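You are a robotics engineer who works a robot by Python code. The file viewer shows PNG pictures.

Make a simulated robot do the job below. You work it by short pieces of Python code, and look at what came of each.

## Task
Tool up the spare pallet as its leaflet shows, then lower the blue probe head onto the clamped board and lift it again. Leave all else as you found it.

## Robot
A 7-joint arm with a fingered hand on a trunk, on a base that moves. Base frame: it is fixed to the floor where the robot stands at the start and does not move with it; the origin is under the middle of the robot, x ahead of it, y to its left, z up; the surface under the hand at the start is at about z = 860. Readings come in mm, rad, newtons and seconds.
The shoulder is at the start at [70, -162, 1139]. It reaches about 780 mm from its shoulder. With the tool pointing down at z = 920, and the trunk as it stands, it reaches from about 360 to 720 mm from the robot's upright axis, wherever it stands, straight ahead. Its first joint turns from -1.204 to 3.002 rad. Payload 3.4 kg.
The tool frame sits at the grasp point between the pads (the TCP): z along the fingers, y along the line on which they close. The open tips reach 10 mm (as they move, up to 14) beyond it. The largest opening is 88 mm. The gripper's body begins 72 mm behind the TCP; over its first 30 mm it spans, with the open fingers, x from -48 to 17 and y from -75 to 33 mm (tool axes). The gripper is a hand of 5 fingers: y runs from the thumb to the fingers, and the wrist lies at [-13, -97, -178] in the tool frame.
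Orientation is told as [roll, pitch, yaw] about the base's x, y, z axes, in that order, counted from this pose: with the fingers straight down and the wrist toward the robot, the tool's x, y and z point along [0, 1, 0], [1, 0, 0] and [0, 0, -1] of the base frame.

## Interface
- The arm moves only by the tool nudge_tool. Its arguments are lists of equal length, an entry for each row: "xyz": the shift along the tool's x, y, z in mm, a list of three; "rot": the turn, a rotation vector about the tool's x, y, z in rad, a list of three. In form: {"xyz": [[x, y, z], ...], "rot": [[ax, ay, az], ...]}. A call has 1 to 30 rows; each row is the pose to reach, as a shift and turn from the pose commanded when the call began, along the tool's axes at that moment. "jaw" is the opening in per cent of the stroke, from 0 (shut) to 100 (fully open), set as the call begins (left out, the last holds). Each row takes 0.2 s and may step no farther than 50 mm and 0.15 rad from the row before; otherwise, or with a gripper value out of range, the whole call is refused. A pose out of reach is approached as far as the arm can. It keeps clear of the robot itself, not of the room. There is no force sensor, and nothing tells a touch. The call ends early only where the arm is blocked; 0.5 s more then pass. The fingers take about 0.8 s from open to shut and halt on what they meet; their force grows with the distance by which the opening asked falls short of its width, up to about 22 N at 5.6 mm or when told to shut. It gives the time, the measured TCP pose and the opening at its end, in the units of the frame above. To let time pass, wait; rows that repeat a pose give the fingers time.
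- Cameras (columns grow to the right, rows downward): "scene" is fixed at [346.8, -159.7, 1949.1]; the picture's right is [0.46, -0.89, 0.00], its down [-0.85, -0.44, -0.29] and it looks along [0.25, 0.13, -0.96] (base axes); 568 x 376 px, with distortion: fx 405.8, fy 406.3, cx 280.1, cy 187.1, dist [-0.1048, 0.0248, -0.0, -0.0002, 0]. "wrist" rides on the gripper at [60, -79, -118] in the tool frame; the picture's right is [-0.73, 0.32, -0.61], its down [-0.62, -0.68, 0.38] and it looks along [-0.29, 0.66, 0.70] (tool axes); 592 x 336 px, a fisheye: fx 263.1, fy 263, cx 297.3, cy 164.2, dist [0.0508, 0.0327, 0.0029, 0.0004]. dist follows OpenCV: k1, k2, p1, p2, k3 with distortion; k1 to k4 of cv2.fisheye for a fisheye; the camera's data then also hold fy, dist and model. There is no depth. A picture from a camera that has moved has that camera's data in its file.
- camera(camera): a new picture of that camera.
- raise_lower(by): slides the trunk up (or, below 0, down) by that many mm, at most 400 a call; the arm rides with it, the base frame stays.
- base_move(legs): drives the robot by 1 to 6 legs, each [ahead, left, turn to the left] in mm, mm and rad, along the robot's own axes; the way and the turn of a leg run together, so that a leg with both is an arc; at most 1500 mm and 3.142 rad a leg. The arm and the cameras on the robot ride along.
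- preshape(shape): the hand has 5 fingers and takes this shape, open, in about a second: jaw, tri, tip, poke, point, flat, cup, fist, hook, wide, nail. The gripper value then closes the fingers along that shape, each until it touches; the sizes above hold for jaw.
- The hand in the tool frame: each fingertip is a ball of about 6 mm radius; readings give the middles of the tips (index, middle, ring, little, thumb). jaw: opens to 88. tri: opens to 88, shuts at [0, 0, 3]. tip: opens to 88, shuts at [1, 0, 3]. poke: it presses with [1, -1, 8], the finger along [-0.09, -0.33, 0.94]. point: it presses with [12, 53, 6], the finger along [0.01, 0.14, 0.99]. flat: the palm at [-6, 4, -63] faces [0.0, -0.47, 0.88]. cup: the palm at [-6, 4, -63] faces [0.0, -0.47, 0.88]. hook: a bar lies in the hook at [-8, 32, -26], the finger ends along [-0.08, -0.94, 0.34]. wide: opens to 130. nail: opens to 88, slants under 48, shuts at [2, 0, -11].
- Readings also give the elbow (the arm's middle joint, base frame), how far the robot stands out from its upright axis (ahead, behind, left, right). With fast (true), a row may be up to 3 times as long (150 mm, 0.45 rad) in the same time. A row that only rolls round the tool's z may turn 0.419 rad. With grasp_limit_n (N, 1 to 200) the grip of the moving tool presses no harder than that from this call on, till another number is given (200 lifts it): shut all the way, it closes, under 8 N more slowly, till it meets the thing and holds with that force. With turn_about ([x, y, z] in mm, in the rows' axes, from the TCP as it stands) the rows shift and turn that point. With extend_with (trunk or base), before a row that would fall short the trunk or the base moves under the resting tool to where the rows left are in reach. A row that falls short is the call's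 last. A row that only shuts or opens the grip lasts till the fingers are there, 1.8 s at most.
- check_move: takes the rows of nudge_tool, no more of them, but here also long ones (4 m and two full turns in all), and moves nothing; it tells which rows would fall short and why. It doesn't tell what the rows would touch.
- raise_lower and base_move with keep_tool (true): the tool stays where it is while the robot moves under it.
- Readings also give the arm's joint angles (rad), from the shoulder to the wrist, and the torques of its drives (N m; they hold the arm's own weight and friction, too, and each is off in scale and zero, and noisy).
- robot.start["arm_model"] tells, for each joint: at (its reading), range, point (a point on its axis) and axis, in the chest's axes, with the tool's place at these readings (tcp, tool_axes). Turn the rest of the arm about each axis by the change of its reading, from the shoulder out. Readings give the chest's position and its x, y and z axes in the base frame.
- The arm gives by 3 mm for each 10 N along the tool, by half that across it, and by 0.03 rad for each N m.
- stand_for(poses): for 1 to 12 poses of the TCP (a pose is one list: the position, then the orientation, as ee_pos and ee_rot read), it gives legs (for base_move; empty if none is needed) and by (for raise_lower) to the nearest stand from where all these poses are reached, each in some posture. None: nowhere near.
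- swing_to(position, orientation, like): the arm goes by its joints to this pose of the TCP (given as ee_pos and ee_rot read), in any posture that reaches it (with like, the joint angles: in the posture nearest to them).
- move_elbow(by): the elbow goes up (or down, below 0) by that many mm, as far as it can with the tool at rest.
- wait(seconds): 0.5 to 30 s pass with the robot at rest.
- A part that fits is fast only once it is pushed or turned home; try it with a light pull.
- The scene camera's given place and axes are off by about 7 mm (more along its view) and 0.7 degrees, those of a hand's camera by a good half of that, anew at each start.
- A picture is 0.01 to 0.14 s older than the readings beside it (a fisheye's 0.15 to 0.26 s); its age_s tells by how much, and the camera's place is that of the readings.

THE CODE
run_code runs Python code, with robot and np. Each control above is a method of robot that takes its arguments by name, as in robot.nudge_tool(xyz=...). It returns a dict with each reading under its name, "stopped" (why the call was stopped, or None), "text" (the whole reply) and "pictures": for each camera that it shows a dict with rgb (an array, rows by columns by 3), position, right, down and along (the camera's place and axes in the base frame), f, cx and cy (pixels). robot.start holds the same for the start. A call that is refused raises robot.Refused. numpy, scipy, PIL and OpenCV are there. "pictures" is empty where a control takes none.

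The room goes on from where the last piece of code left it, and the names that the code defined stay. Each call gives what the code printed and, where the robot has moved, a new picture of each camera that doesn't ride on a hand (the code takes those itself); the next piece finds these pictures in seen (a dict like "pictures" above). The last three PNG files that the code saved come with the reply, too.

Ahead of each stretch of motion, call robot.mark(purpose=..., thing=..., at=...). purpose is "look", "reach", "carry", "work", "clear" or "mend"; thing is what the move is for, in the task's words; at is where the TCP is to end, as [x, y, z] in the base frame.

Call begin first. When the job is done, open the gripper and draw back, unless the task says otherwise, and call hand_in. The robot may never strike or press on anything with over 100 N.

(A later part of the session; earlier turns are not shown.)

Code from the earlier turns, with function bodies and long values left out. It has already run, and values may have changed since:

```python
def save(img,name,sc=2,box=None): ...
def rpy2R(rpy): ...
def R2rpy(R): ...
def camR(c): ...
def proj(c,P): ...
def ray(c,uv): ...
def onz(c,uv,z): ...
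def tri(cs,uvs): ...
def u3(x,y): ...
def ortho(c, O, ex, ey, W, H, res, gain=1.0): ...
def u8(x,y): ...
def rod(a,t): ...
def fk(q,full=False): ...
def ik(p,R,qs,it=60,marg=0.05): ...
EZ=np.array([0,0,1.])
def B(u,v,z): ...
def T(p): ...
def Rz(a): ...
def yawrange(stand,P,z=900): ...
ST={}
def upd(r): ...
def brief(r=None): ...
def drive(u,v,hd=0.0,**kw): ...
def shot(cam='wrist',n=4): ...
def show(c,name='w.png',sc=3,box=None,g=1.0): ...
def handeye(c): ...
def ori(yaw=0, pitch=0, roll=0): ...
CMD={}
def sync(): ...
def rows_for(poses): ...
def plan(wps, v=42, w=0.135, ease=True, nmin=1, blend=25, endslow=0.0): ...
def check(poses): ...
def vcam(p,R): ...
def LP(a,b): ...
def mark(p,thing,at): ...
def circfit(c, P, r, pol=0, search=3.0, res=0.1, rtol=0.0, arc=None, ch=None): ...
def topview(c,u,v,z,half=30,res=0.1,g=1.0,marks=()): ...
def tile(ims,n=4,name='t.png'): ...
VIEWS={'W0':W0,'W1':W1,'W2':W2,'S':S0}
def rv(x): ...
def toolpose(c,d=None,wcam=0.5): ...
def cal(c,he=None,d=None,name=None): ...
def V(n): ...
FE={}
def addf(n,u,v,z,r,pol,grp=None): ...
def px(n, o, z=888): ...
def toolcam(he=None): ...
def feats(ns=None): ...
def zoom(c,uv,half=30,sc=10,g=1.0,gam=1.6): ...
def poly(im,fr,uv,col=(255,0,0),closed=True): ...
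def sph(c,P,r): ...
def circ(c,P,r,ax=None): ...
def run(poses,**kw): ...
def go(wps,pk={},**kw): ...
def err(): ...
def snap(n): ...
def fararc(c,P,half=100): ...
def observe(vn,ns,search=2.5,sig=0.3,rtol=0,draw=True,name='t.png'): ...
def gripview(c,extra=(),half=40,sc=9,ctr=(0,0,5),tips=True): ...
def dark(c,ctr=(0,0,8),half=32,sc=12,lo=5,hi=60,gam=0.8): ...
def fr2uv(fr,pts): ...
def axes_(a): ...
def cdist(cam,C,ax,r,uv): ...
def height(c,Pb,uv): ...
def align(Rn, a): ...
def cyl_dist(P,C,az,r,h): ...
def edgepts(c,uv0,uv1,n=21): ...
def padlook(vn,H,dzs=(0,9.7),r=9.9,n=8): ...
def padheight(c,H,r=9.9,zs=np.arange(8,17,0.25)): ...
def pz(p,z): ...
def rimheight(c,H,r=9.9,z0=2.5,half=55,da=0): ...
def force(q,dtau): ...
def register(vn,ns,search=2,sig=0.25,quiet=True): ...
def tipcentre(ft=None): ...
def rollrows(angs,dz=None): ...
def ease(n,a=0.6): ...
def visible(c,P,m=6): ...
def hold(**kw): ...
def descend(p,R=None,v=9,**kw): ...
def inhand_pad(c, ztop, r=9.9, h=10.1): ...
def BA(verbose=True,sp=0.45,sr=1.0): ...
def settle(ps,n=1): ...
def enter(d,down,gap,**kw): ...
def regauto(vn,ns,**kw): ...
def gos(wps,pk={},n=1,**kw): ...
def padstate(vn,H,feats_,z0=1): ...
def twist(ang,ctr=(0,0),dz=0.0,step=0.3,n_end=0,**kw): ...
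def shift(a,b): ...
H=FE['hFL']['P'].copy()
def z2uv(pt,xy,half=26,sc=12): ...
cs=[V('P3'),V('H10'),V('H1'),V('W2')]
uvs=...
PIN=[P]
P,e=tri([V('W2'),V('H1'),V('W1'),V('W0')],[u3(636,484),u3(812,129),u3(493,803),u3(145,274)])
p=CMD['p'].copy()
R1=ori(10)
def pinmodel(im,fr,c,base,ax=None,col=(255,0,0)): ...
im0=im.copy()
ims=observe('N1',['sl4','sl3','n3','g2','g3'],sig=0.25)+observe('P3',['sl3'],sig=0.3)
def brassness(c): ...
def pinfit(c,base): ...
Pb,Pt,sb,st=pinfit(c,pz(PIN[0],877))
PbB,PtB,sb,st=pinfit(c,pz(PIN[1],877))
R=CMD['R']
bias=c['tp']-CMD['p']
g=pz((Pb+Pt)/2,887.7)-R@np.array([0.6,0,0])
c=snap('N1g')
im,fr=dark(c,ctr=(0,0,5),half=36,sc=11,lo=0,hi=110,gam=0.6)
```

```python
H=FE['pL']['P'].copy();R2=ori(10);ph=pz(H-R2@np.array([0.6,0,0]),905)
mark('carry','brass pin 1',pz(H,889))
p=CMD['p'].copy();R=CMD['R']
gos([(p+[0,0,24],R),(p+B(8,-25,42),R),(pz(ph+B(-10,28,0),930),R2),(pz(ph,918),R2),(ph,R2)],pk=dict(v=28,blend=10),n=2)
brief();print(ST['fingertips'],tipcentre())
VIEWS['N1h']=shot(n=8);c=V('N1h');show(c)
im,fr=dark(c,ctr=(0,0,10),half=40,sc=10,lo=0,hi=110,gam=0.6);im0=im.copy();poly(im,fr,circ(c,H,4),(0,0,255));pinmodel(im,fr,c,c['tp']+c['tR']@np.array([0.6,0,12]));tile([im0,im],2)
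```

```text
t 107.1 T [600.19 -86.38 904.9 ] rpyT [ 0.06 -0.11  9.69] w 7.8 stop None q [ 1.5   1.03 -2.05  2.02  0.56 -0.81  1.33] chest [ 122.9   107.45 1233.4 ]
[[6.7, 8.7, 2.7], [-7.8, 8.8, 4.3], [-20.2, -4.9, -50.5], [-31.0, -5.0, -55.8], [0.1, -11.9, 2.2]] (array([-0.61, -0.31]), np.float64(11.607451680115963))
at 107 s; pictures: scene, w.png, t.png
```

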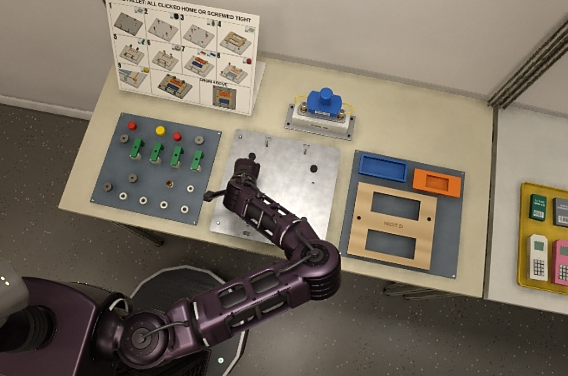

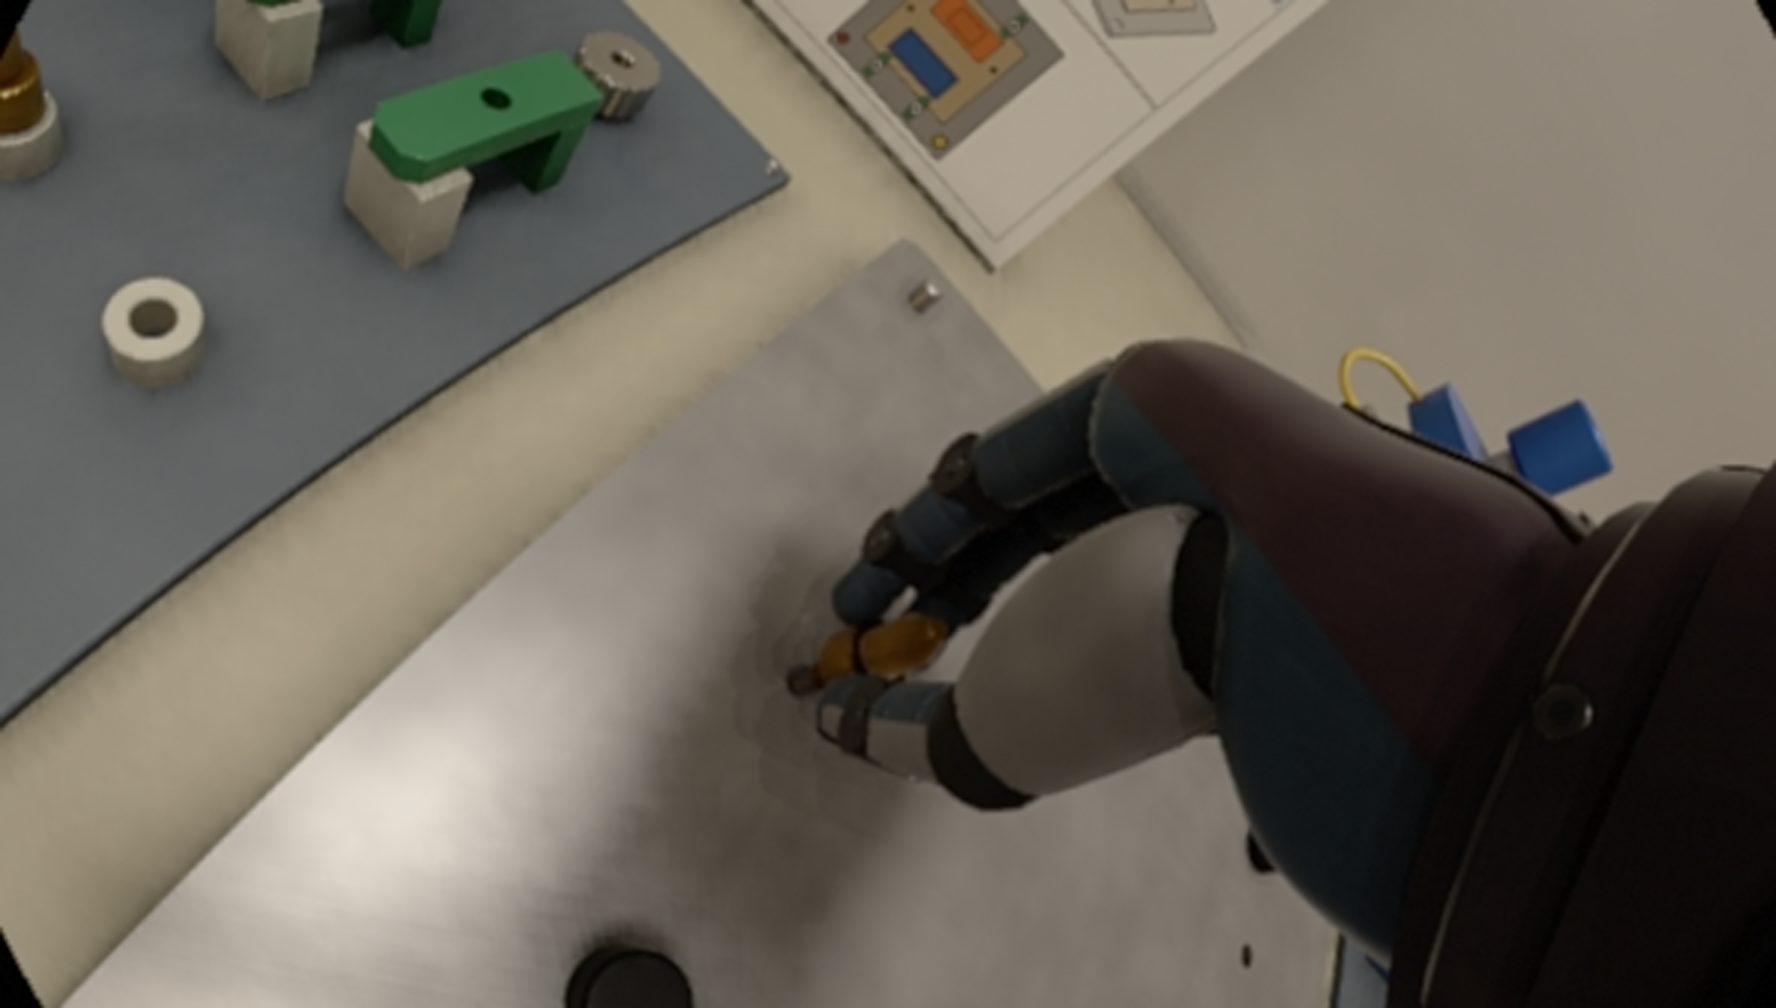

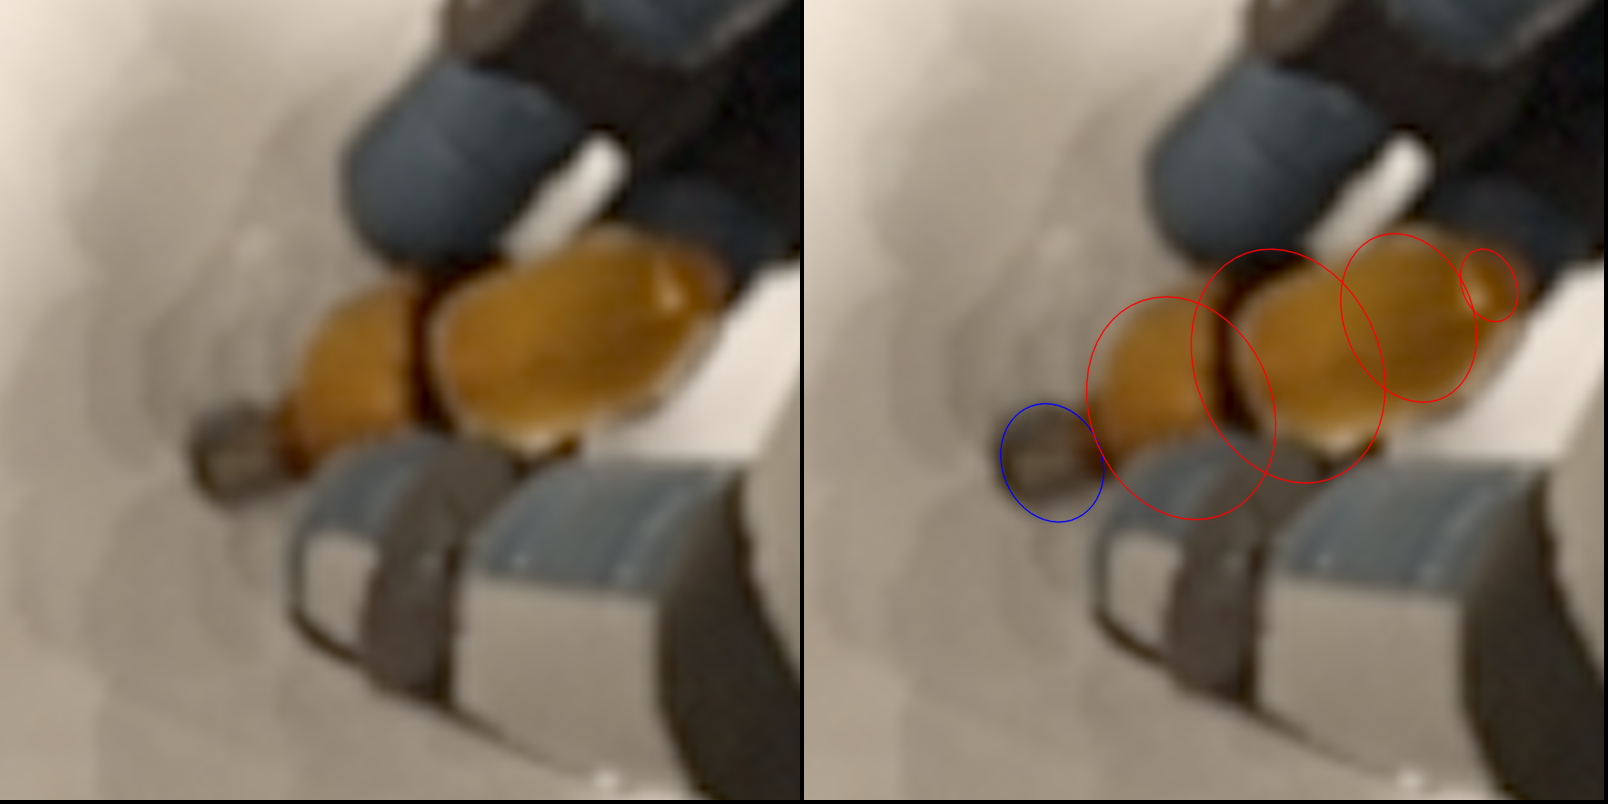

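```python
a0=fararc(c,H,0)[0]+180
P,r_,s=circfit(c,H,3.9,1,2.5,arc=(a0-90,a0+90));FE['pL']['obs']['N1h']=(proj(c,P)[0],0.25);print(T(P-H))
observe('N1h',['g4'],sig=0.3,draw=False)
BA();c=V('N1h');H=FE['pL']['P'].copy()
def inhand_pin(c,zb=12.0):
    base=c['tp']+c['tR']@np.array([0.5,0,zb]);cb=brassness(c);a=fararc(c,base,0)[0]
    Pb,_,sb=circfit(cb,base+[0,0,0.7],7.1,-1,2.5,arc=(a+180-85,a+180-20),ch=[0.03,0,0])
    Pt,_,st=circfit(cb,base+[0,0,28],2.4,-1,3,arc=(a-75,a+75),ch=[0.03,0,0])
    Pm,_,sm=circfit(cb,base+[0,0,12],5,-1,2.5,arc=(a+180-80,a+180+60),ch=[0.0,0.0,0.0]) if False else circfit(c,base+[0,0,11.2],5,-1,2,arc=(a+180-70,a+180+40))
    return Pb,Pm,Pt,(sb,sm,st)
Pb,Pm,Pt,s=inhand_pin(c);print(T(Pb-H),T(Pm-H),T(Pt-H),s,'tp-cmd',T(c['tp']-CMD['p']))
im,fr=dark(c,ctr=(0,0,10),half=40,sc=10,lo=0,hi=110,gam=0.6);poly(im,fr,circ(c,H,4),(0,0,255));poly(im,fr,circ(c,Pb,7.1));poly(im,fr,circ(c,Pm,5));poly(im,fr,circ(c,Pt,2.4))
az=(Pt-Pm)/np.linalg.norm(Pt-Pm);tip=Pm-az*21;poly(im,fr,circ(c,tip,3.4),(0,255,0));print('tip',T(tip-H));tile([im],1)
```

```text
[-0.37  0.85  0.  ]
N1h g4 d [-0.23  0.43] r 3.0 s 1.99
he [ 1.77  1.72  0.88 -3.59 -6.13 -1.3 ] sd [0.3  0.31 0.43 1.14 1.07 1.14]
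bad {'tips': 0.56} last N1h [ 0.24 -0.45  0.19 -0.11 -0.05  0.06]
[ 0.42 -0.92 17.44] [ 0.24 -0.58 27.94] [ 1.34 -1.13 44.74] (np.float32(1.7406288), np.float32(1.3409635), np.float32(1.696839)) tp-cmd [-0.42  0.07  0.57]
tip [-1.13  0.11  7.  ]
at 107 s; pictures: t.png
```

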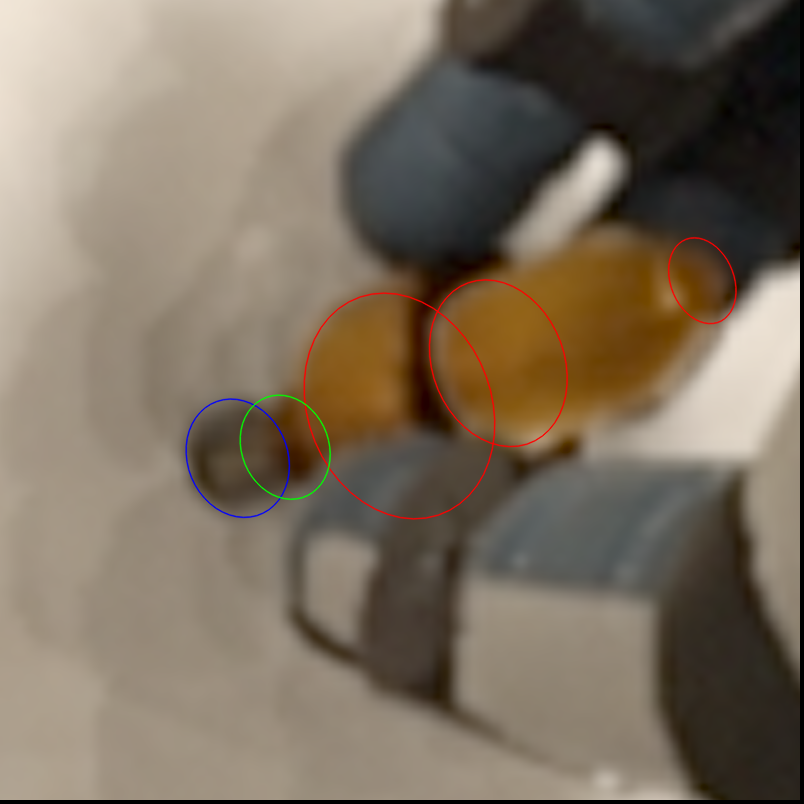

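```python
enter(B(-0.3,0.7,0),11,6.5)
VIEWS['N1i']=shot(n=6);c=regauto('N1i',['g4','n4']);brief()
Pb,Pm,Pt,s=inhand_pin(c);print(T(Pb-H),T(Pm-H),T(Pt-H),s,'tp-cmd',T(c['tp']-CMD['p']),ST['joint torques'])
im,fr=dark(c,ctr=(0,0,10),half=40,sc=10,lo=0,hi=110,gam=0.6);poly(im,fr,circ(c,H,4),(0,0,255));tile([im0,im],2)
```

```text
reg N1i [ 0.03  0.12  0.19  0.07  0.07 -0.22] res [-0.04 -0.11  0.06  0.1 ]
t 108.6 T [600.39 -86.02 893.5 ] rpyT [ 0.06 -0.23  9.69] w 8.0 stop None q [ 1.46  1.02 -2.04  2.    0.53 -0.8   1.35] chest [ 122.92  107.55 1233.4 ]
[-2.91 -0.62  6.81] [ 0.06 -0.15 17.31] [ 0.14 -0.1  34.11] (np.float32(1.7339867), np.float32(1.2151372), np.float32(1.6900691)) tp-cmd [-0.38  0.16  0.93] [8.57, 1.15, 3.39, 1.02, -0.29, 0.04, 0.06]
at 109 s; pictures: scene, t.png
```

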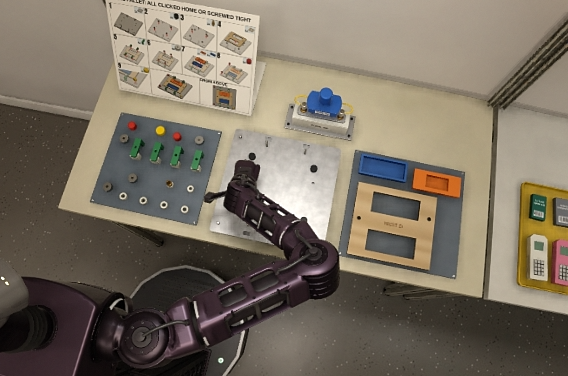

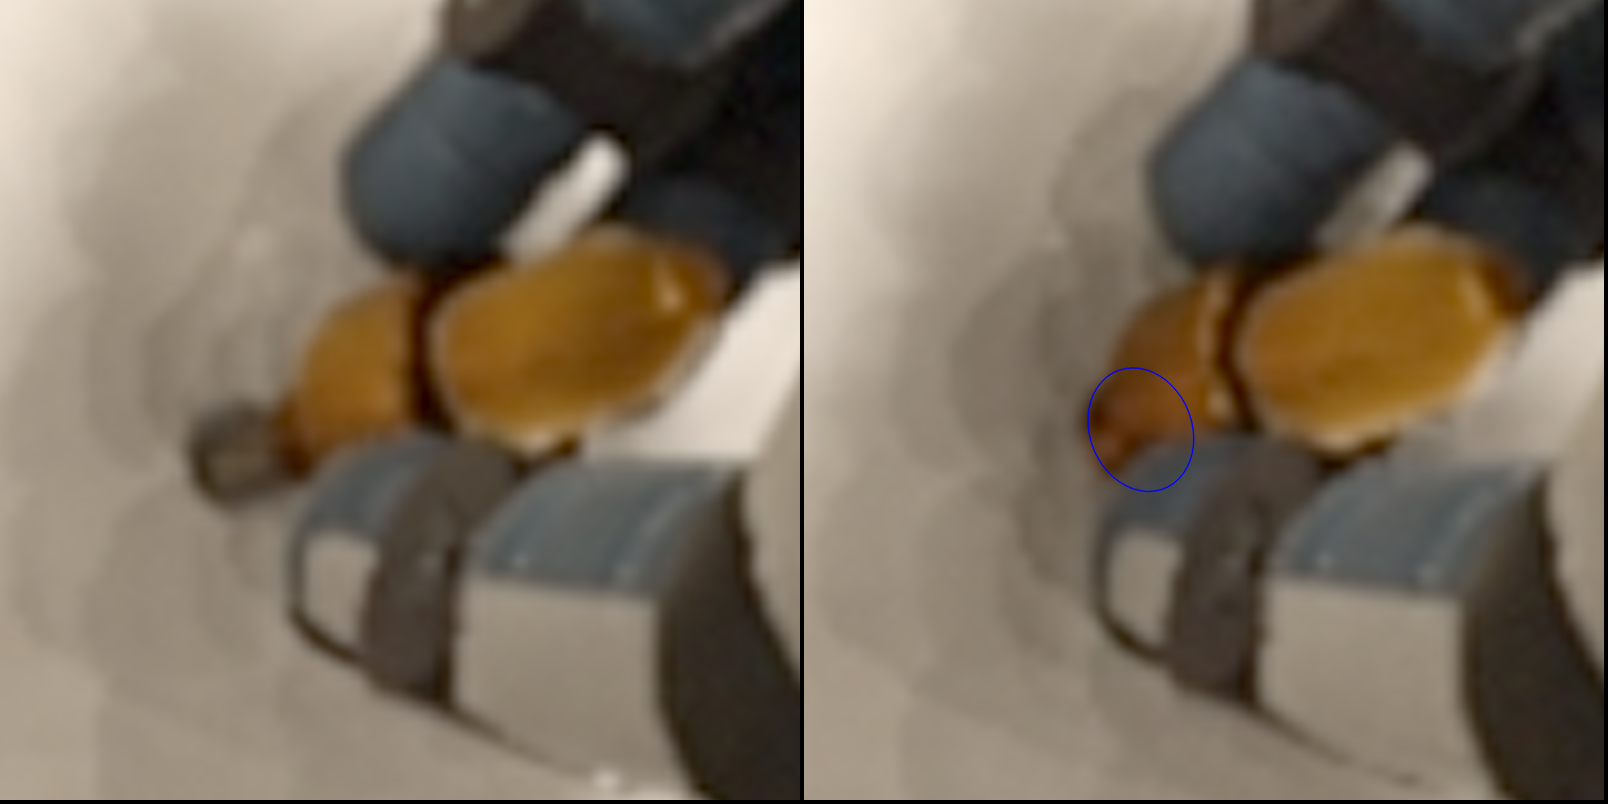

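```python
mark('work','brass pin 1',pz(H,888))
def pinstate(vn,H,fs):
    VIEWS[vn]=shot(n=6);c=regauto(vn,fs);brief()
    Pb,Pm,Pt,s=inhand_pin(c,min(c['tp'][2]-H[2],12.5))
    out=[]
    for P,z0 in((Pm,11.2),(Pt,28)):
        d=P-c['position'];d/=np.linalg.norm(d);t=(H-c['position'])[:2]@d[:2]/(d[:2]@d[:2]);Q=c['position']+t*d;out.append(round(float(Q[2]-H[2]-z0),2))
    print('proud',out,'tp',T(c['tp']),'tp-cmd',T(c['tp']-CMD['p']),ST['joint torques'],[ST['fingertips'][i] for i in(0,1,4)])
    im,fr=dark(c,ctr=(0,0,5),half=36,sc=10,lo=0,hi=110,gam=0.6);pinmodel(im,fr,c,H);return im
p=CMD['p'].copy();R=CMD['R']
run(settle([(pz(p,890.5),R),(pz(p,887.5),R),(pz(p,884.5),R),(pz(p,882.5),R)]),grasp_limit_n=7)
i1=pinstate('N1s',H,['g4','n4'])
run(settle([(pz(p,886),R),(pz(p,889),R),(pz(p,891.5),R)],2),grasp_limit_n=3)
i2=pinstate('N1t',H,['g4','n4']);tile([i1,i2],2)
```

```text
reg N1s [ 0.38 -0.03  0.27  0.22  0.03 -0.3 ] res [ 0.06 -0.03]
t 109.7 T [599.65 -86.86 889.9 ] rpyT [ 0.   -0.46  9.81] w 9.0 stop None q [ 1.44  1.01 -2.03  1.99  0.5  -0.79  1.36] chest [ 121.97  108.22 1233.9 ]
proud [0.03, 2.87] tp [599.73 -86.77 889.97] tp-cmd [-0.51 -0.48  7.47] [4.54, 0.84, 0.16, 0.47, 0.43, -0.05, -0.03] [[8.2, 7.8, 3.1], [-7.1, 8.2, 2.6], [-1.0, -11.2, 1.7]]
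reg N1t [-0.11  0.28  0.22  0.16  0.01  0.08] res [-0.02 -0.05]
t 111.1 T [599.55 -86.84 891.1 ] rpyT [ 0.17 -0.06  9.81] w 7.5 stop None q [ 1.45  1.02 -2.03  2.    0.52 -0.8   1.35] chest [ 122.96  106.51 1232.8 ]
proud [2.77, 2.52] tp [599.57 -86.52 891.36] tp-cmd [-0.67 -0.23 -0.14] [10.66, 1.14, 4.98, 0.76, -0.56, 0.18, 0.04] [[7.0, 8.7, 2.2], [-7.3, 9.5, 4.3], [0.3, -12.0, 3.0]]
at 111 s; pictures: scene, t.png
```

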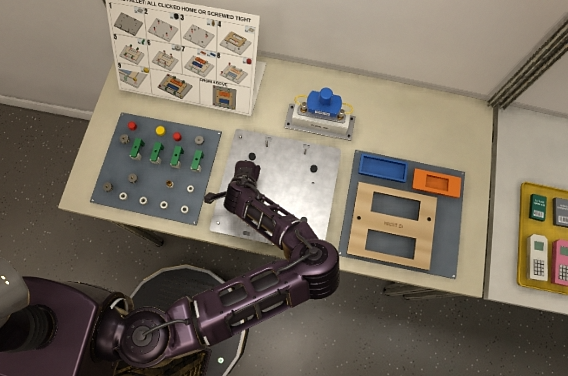

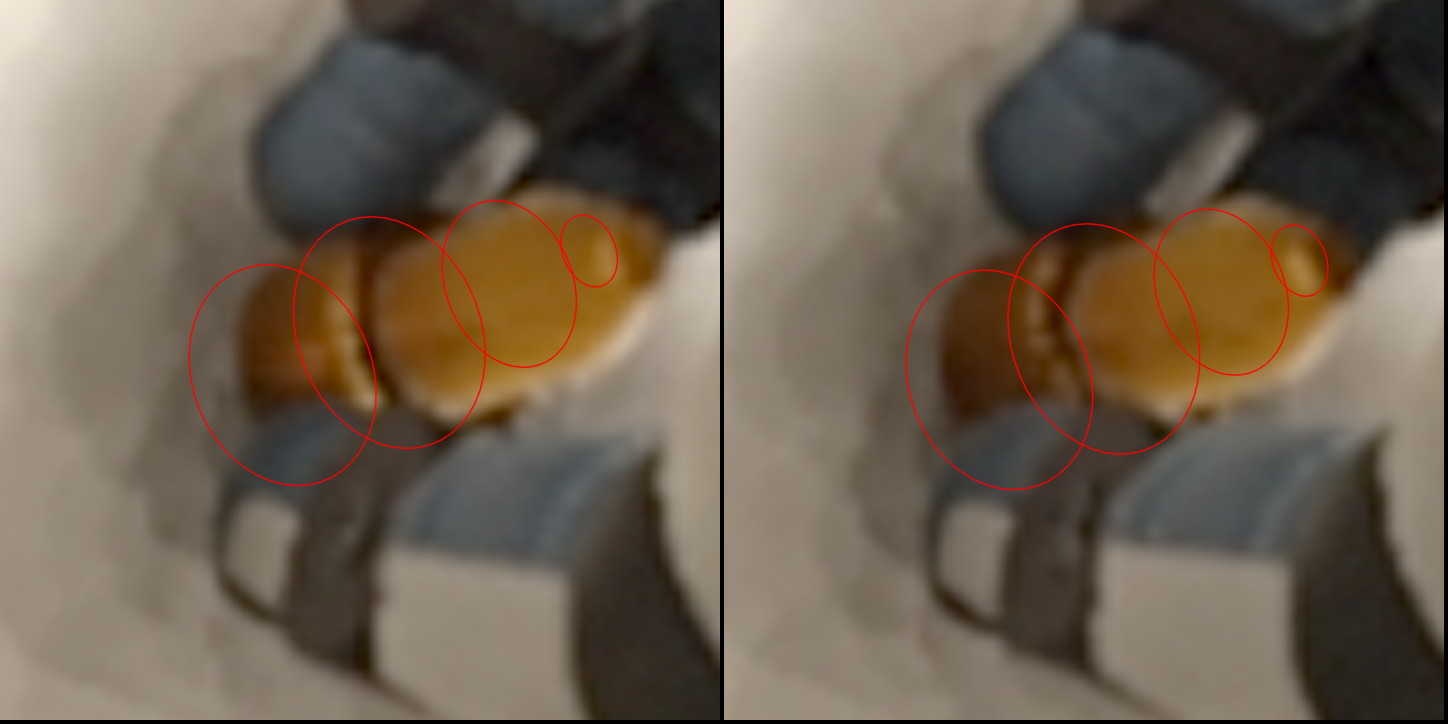

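```python
p=pz(H-CMD['R']@np.array([0.3,0,0])+B(0.4,0.3,0),0);R=CMD['R']
run(settle([(pz(p,891.5),R),(pz(p,892),R),(pz(p,897),R),(pz(p,902),R)],2),jaw=24)
def pinfree(vn,H,fs):
    VIEWS[vn]=shot(n=6);c=regauto(vn,fs);brief()
    Pb,Pt,sb,st=pinfit(c,H+[0,0,1.5]);out=[]
    for P,z0 in((Pb,0.7),(Pt,28)):
        d=P-c['position'];d/=np.linalg.norm(d);t=(H-c['position'])[:2]@d[:2]/(d[:2]@d[:2]);Q=c['position']+t*d;out.append(round(float(Q[2]-H[2]-z0),2))
    print('proud',out,'tp',T(c['tp']),'tp-cmd',T(c['tp']-CMD['p']),ST['joint torques'],[ST['fingertips'][i] for i in(0,1,4)])
    im,fr=dark(c,ctr=(0,0,8),half=36,sc=10,lo=0,hi=110,gam=0.6);pinmodel(im,fr,c,H);return im
i1=pinfree('N1u',H,['g4','n4'])
hold(jaw=0,grasp_limit_n=8)
run(settle([(pz(p,899),R),(pz(p,895),R),(pz(p,891),R),(pz(p,887),R),(pz(p,885),R)]))
i2=pinfree('N1v',H,['g4','n4']);tile([i1,i2],2)
```

```text
reg N1u [ 0.27 -0.45 -0.18 -0.21 -0.   -0.34] res [0.01 0.02 0.06 0.07]
t 113.1 T [600.41 -85.2  903.  ] rpyT [ 0.17 -0.06  9.81] w 20.8 stop None q [ 1.5   1.03 -2.06  2.02  0.56 -0.81  1.34] chest [ 123.    107.43 1231.6 ]
proud [2.79, 1.01] tp [599.93 -86.02 902.68] tp-cmd [-0.96  0.22  0.68] [10.01, 0.11, 4.12, 0.45, -0.39, 0.17, -0.02] [[7.6, 17.5, 3.3], [-6.9, 17.8, 4.9], [-0.7, -18.1, 2.5]]
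reg N1v [-0.27  0.51  0.23  0.2   0.03  0.3 ] res [-0.01 -0.05 -0.06 -0.03]
t 115.8 T [601.94 -86.44 894.8 ] rpyT [-0.   -0.8   9.69] w 2.9 stop None q [ 1.47  1.02 -2.05  2.    0.52 -0.79  1.36] chest [ 119.99  107.82 1232.5 ]
proud [0.64, 1.12] tp [601.1  -86.11 895.29] tp-cmd [ 0.2   0.13 10.29] [2.03, -1.02, -1.75, 0.88, 1.03, 0.17, -0.03] [[6.7, 5.4, 2.7], [-7.9, 5.3, 1.2], [0.1, -8.9, 2.1]]
at 116 s; pictures: scene, t.png
```

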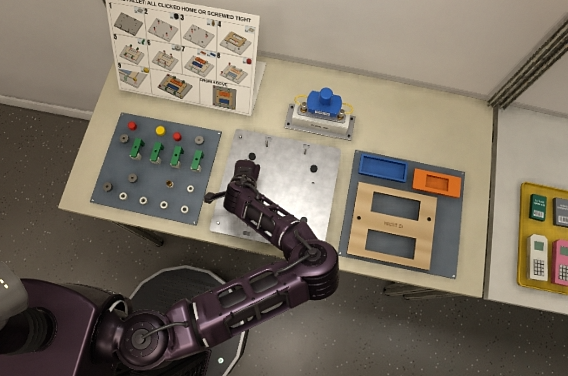

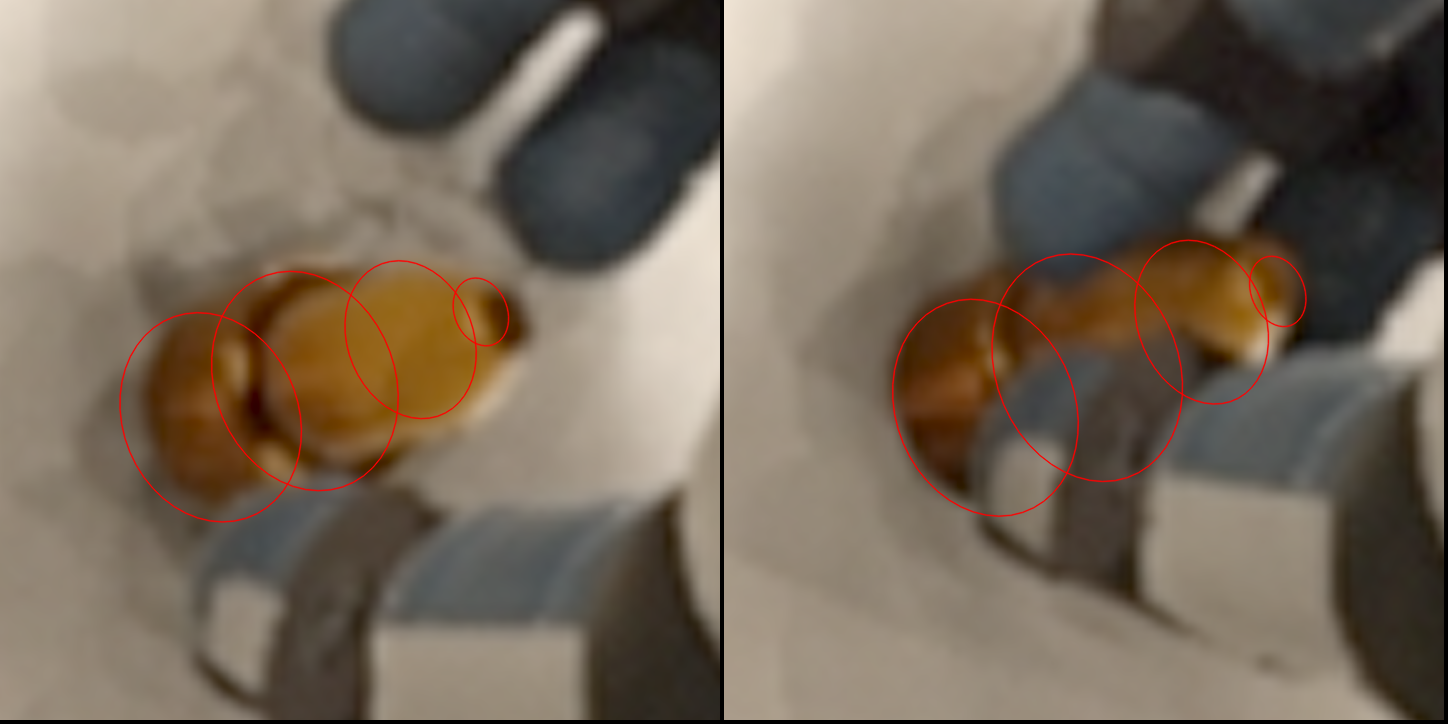

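```python
run(settle([(pz(p,890),R),(pz(p,895),R),(pz(p,898),R),(pz(p,900),R)],2),grasp_limit_n=4)
i1=pinfree('N1w',H,['g4','n4']);tile([i2,i1],2)
```

```text
reg N1w [ 0.14  0.09  0.12  0.2  -0.03  0.12] res [ 0.09  0.06 -0.09 -0.12]
t 117.7 T [599.75 -86.47 899.7 ] rpyT [ 0.11 -0.17  9.69] w 0.5 stop None q [ 1.48  1.02 -2.05  2.02  0.55 -0.81  1.34] chest [ 122.14  107.34 1233.2 ]
proud [0.15, -0.53] tp [599.8  -86.86 899.59] tp-cmd [-1.09 -0.62 -0.41] [11.56, 0.26, 5.65, 1.53, -0.39, 0.48, 0.11] [[6.5, 6.8, 4.1], [-7.6, 5.4, 3.3], [0.1, -8.9, 2.1]]
at 118 s; pictures: scene, t.png
```

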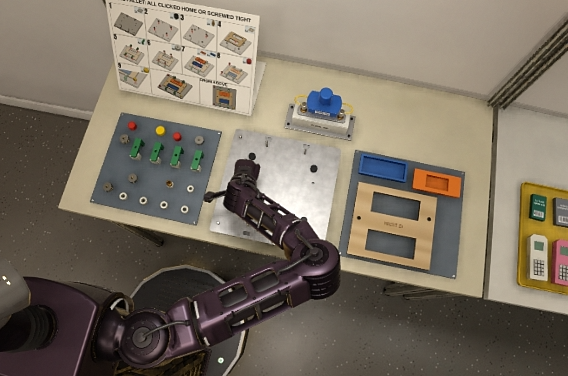

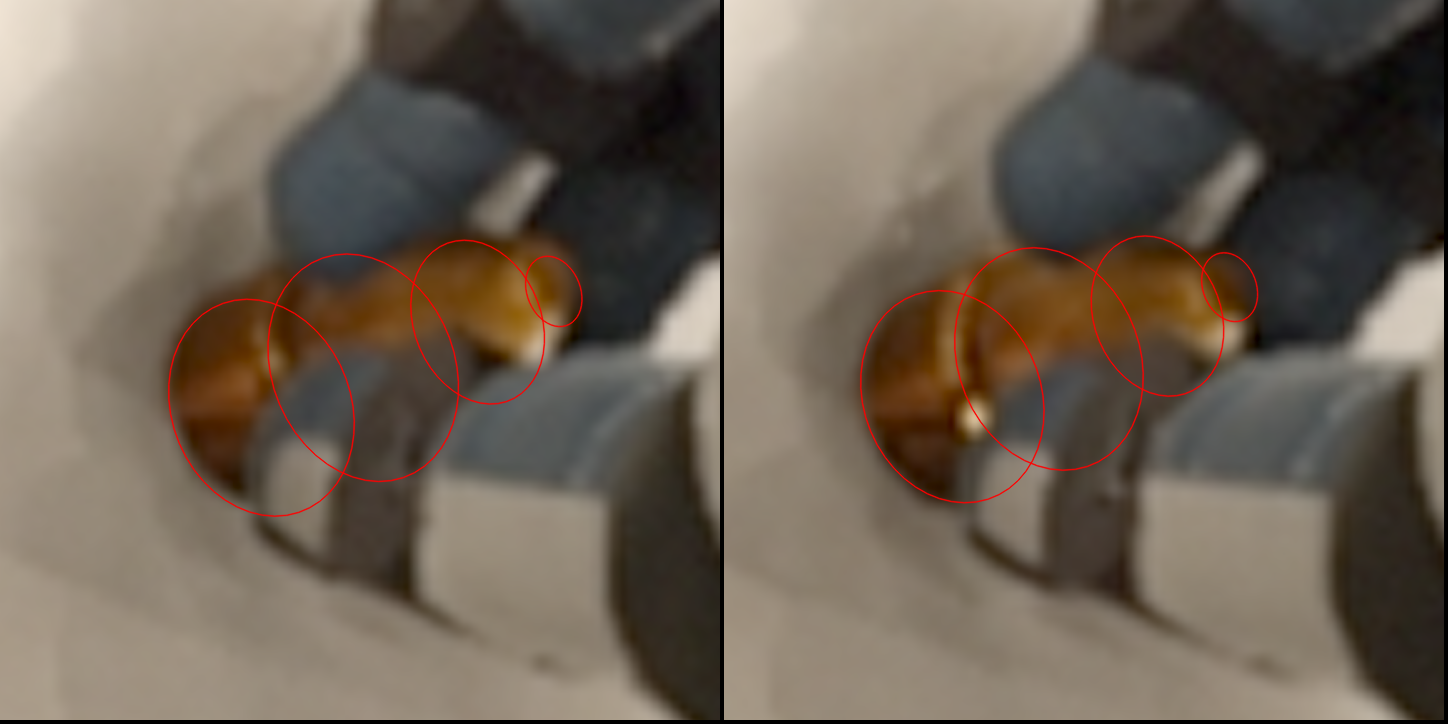

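```python
p=CMD['p'].copy();R=CMD['R']
mark('clear','brass pin 1',pz(p,930))
run([(pz(p,900.5),R),(pz(p,903),R),(pz(p,911),R)],jaw=34)
g=pz(PIN[1],888);R1=ori(15)
mark('reach','brass pin 2',g)
gos([(pz(p,936)+B(-4,10,0),R),(pz(g,938)+B(6,-25,0),R1),(pz(g,924),R1),(pz(g,908),R1)],pk=dict(blend=14),n=2)
brief();VIEWS['N2']=shot();c=regauto('N2',['sl4','sl3','sl2','n3','g2','g1'])
Pb,Pt,sb,st=pinfit(c,pz(PIN[1],877));print(T(Pb),T(Pt),sb,st,T(c['tp']-CMD['p']))
im,fr=dark(c,ctr=(0,0,14),half=36,sc=8,lo=0,hi=110,gam=0.6);pinmodel(im,fr,c,pz((Pb+Pt)/2,877));tile([im],1)
```

```text
t 122.5 T [547.48 115.23 908.1 ] rpyT [-0.23 -0.17 14.79] w 28.8 stop None q [ 1.45  0.45 -2.01  2.13  0.51 -1.26  1.75] chest [ 123.16  107.28 1232.  ]
reg N2 [ 0.42 -1.   -0.08 -0.64 -0.14  0.4 ] res [ 0.02  0.32  0.28 -0.51 -0.2   0.39  0.05 -0.09 -0.05 -0.04]
[547.62 113.22 877.7 ] [546.34 114.15 905.  ] 1.901946 2.2275364 [-0.05  0.28 -0.41]
at 123 s; pictures: scene, t.png
```

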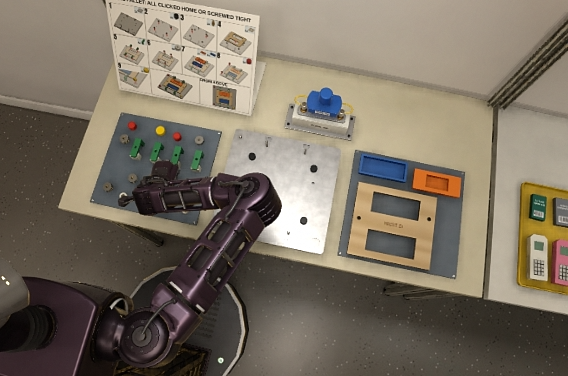

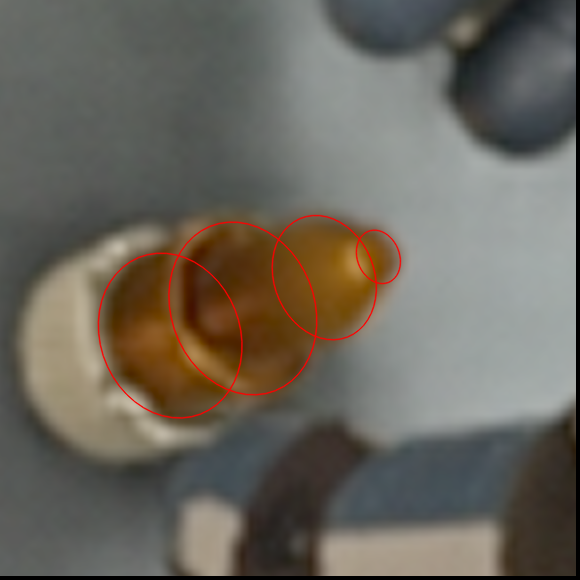

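```python
R=CMD['R'];bias=c['tp']-CMD['p'];g=pz((Pb+Pt)/2,887.5)-R@np.array([0.3,0,0])
descend(g-bias*[0.7,0.7,0])
hold(jaw=0,grasp_limit_n=4);brief();print(tipcentre());ZB=ST['ee_pos'][2]-877
H=FE['pR']['P'].copy();R2=ori(-30);ph=pz(H-R2@np.array([0.3,0,0]),904)
mark('carry','brass pin 2',pz(H,889))
p=CMD['p'].copy()
gos([(p+[0,0,24],R),(p+B(8,-25,55),R),(pz(ph+B(-10,40,0),942),R2),(pz(ph,920),R2),(ph,R2)],pk=dict(v=38,blend=12),n=2)
brief();print(ST['fingertips'],tipcentre(),ZB)
VIEWS['N2h']=shot(n=8);c=V('N2h');show(c)
a0=fararc(c,H,0)[0]+180
P,r_,s=circfit(c,H,3.9,1,2.5,arc=(a0-80,a0+80));FE['pR']['obs']['N2h']=(proj(c,P)[0],0.25);print(T(P-H))
BA();c=V('N2h');H=FE['pR']['P'].copy()
Pb,Pm,Pt,s=inhand_pin(c,ZB);print(T(Pb-H),T(Pm-H),T(Pt-H),s,'tp-cmd',T(c['tp']-CMD['p']))
im,fr=dark(c,ctr=(0,0,10),half=40,sc=10,lo=0,hi=110,gam=0.6);im0=im.copy();poly(im,fr,circ(c,H,4),(0,0,255));poly(im,fr,circ(c,Pb,7.1));poly(im,fr,circ(c,Pm,5));poly(im,fr,circ(c,Pt,2.4));tile([im0,im],2)
```

```text
t 124.9 T [547.91 113.35 887.  ] rpyT [-0.11 -0.17 14.79] w 5.5 stop None q [ 1.42  0.44 -2.05  2.1   0.46 -1.24  1.77] chest [ 123.56  108.   1229.9 ]
(array([-0.5 , -0.41]), np.float64(11.626378590440668))
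t 128.3 T [ 638.87 -274.71  904.  ] rpyT [  0.11  -0.34 -30.13] w 1.4 stop None q [ 1.54  1.16 -2.07  1.68  0.72 -0.86  1.53] chest [ 122.77  105.83 1232.8 ]
[[9.5, 7.0, 4.0], [-7.6, 9.2, 2.9], [-21.7, -5.0, -51.8], [-30.9, -6.3, -57.1], [0.4, -12.0, 2.8]] (array([-0.1 , -0.08]), np.float64(11.930425970292639)) 10.0
[0.32 0.03 0.  ]
he [ 1.74  1.69  0.88 -3.63 -6.12 -1.45] sd [0.29 0.3  0.43 1.13 1.07 1.11]
bad {'tips': 0.57} last N2h [-0.18 -0.09 -0.03 -0.01  0.02  0.  ]
[-0.57 -0.16 18.01] [-0.13  0.26 28.51] [-0.76  0.54 45.31] (np.float32(1.5549937), np.float32(0.94138855), np.float32(1.6888595)) tp-cmd [-0.16 -0.51  0.15]
at 128 s; pictures: scene, w.png, t.png
```

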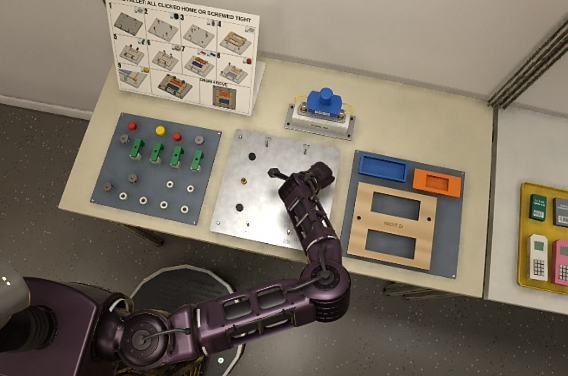

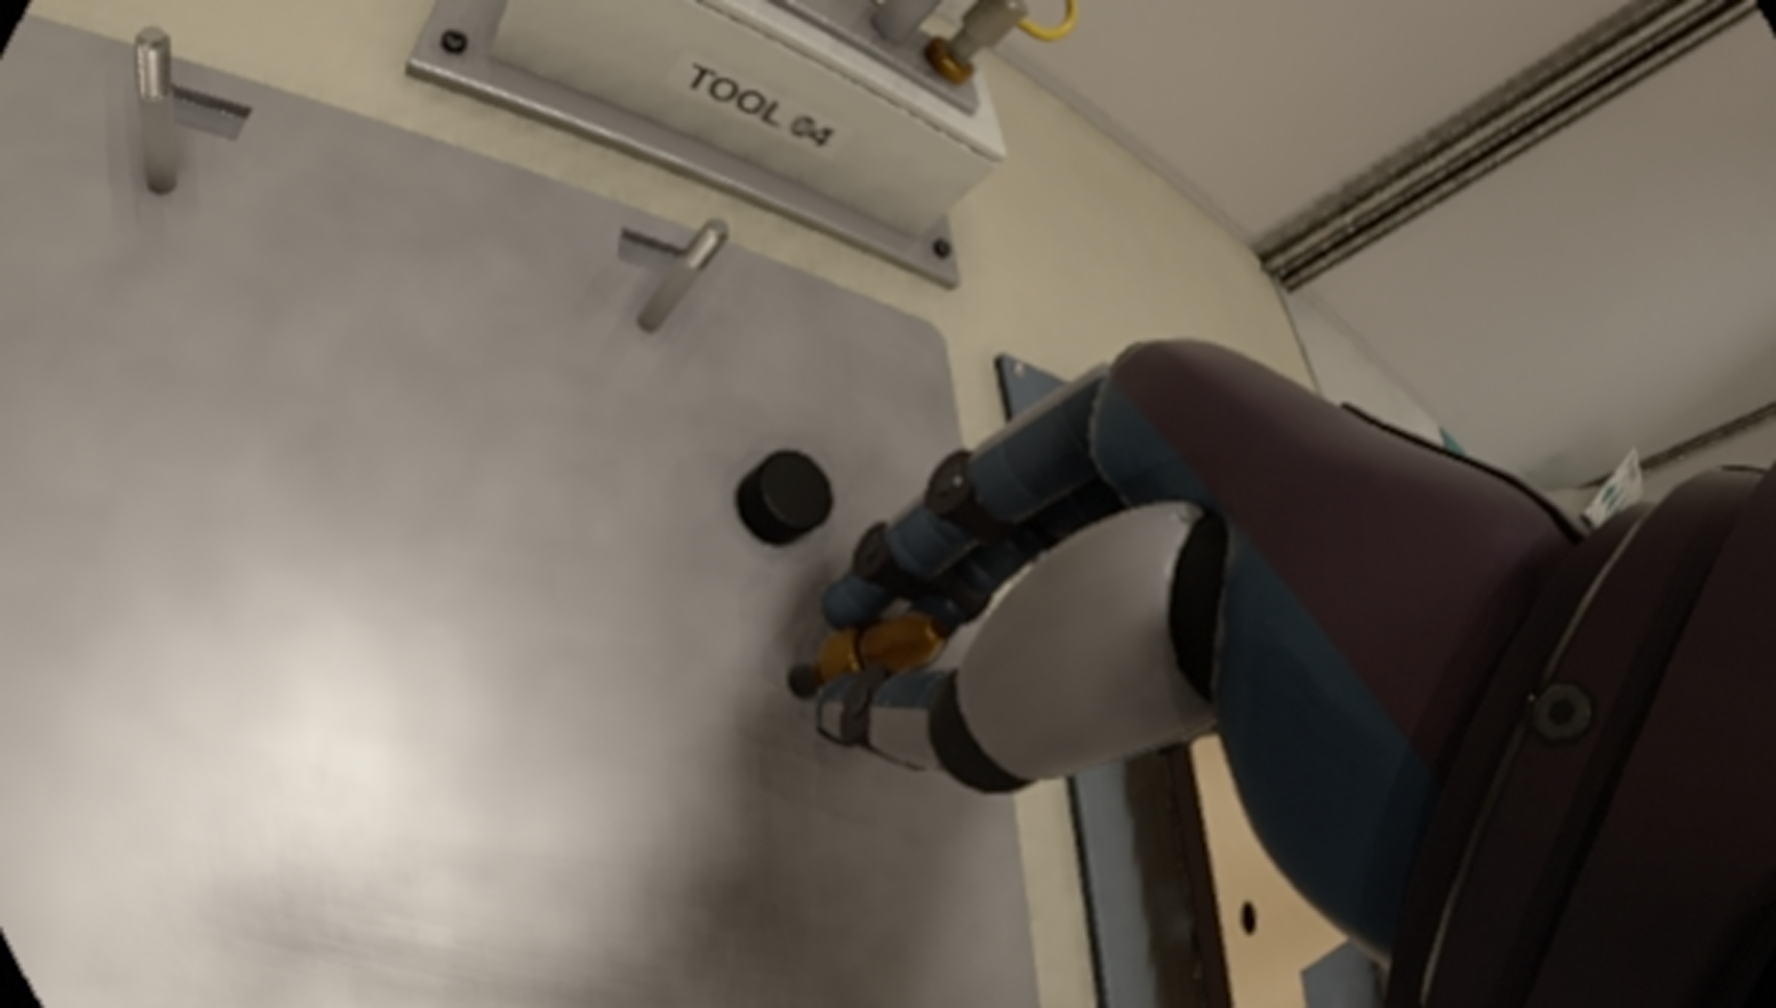

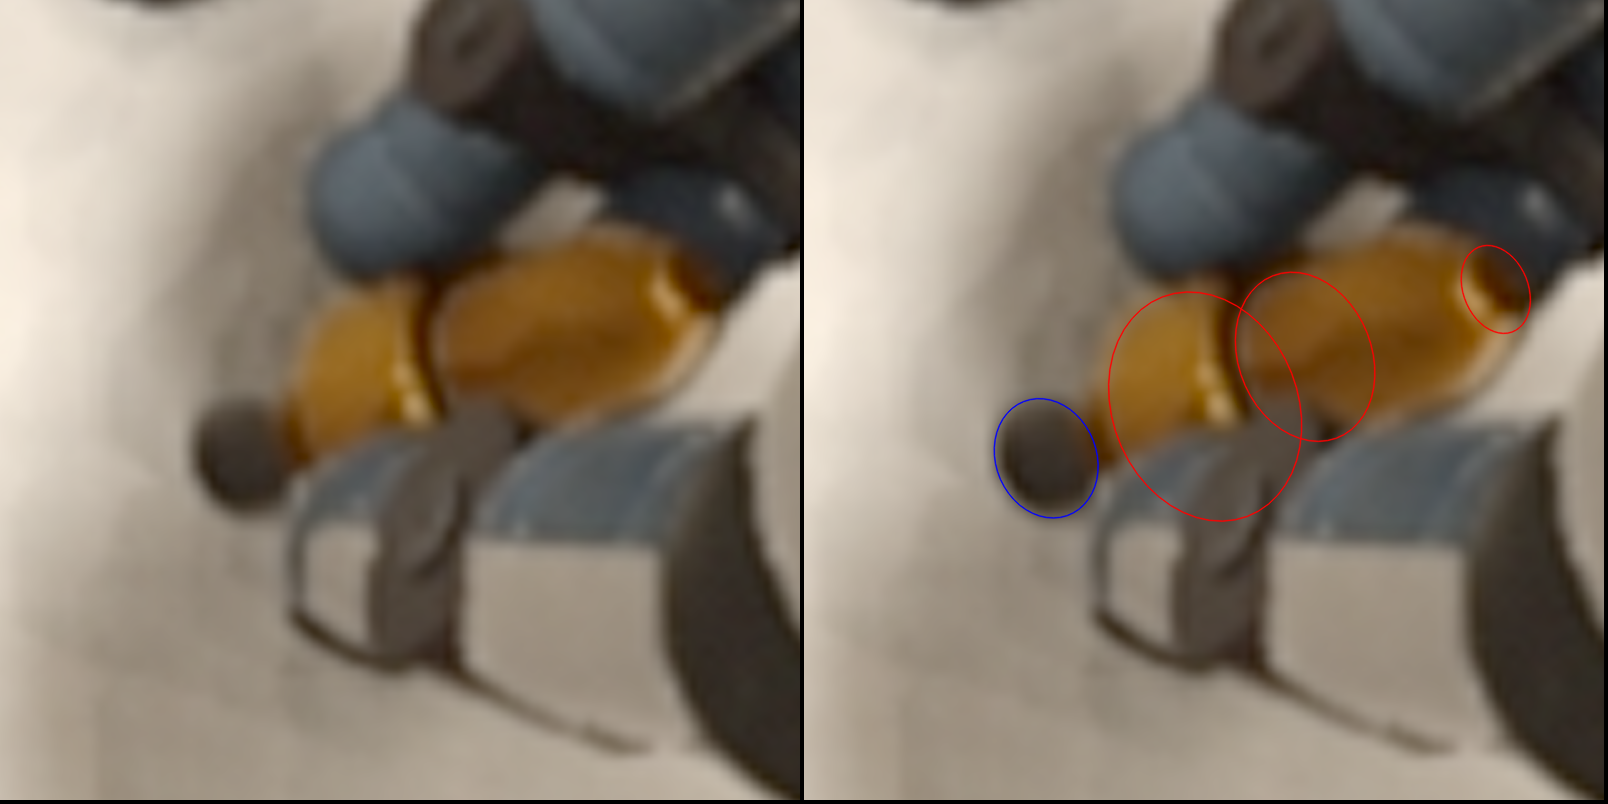

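```python
enter(B(0.2,0.3,0),11,6.5)
VIEWS['N2i']=shot(n=6);c=V('N2i');brief()
Pb,Pm,Pt,s=inhand_pin(c,10.5);print(T(Pb-H),T(Pm-H),T(Pt-H),s,'tp-cmd',T(c['tp']-CMD['p']),ST['joint torques'])
im,fr=dark(c,ctr=(0,0,10),half=40,sc=10,lo=0,hi=110,gam=0.6);poly(im,fr,circ(c,H,4),(0,0,255));tile([im0,im],2)
```

```text
t 129.6 T [ 637.08 -275.58  894.5 ] rpyT [  0.11  -0.34 -30.13] w 1.4 stop None q [ 1.51  1.15 -2.07  1.66  0.7  -0.84  1.55] chest [ 122.49  106.32 1232.9 ]
[-3.81  1.82  8.26] [-0.75 -0.31 18.76] [-1.41  0.41 35.56] (np.float32(1.7377222), np.float32(0.862342), np.float32(1.7340702)) tp-cmd [-1.15 -0.73  1.9 ] [7.98, 0.5, 3.2, -0.53, -0.23, -0.06, -0.08]
at 130 s; pictures: scene, t.png
```

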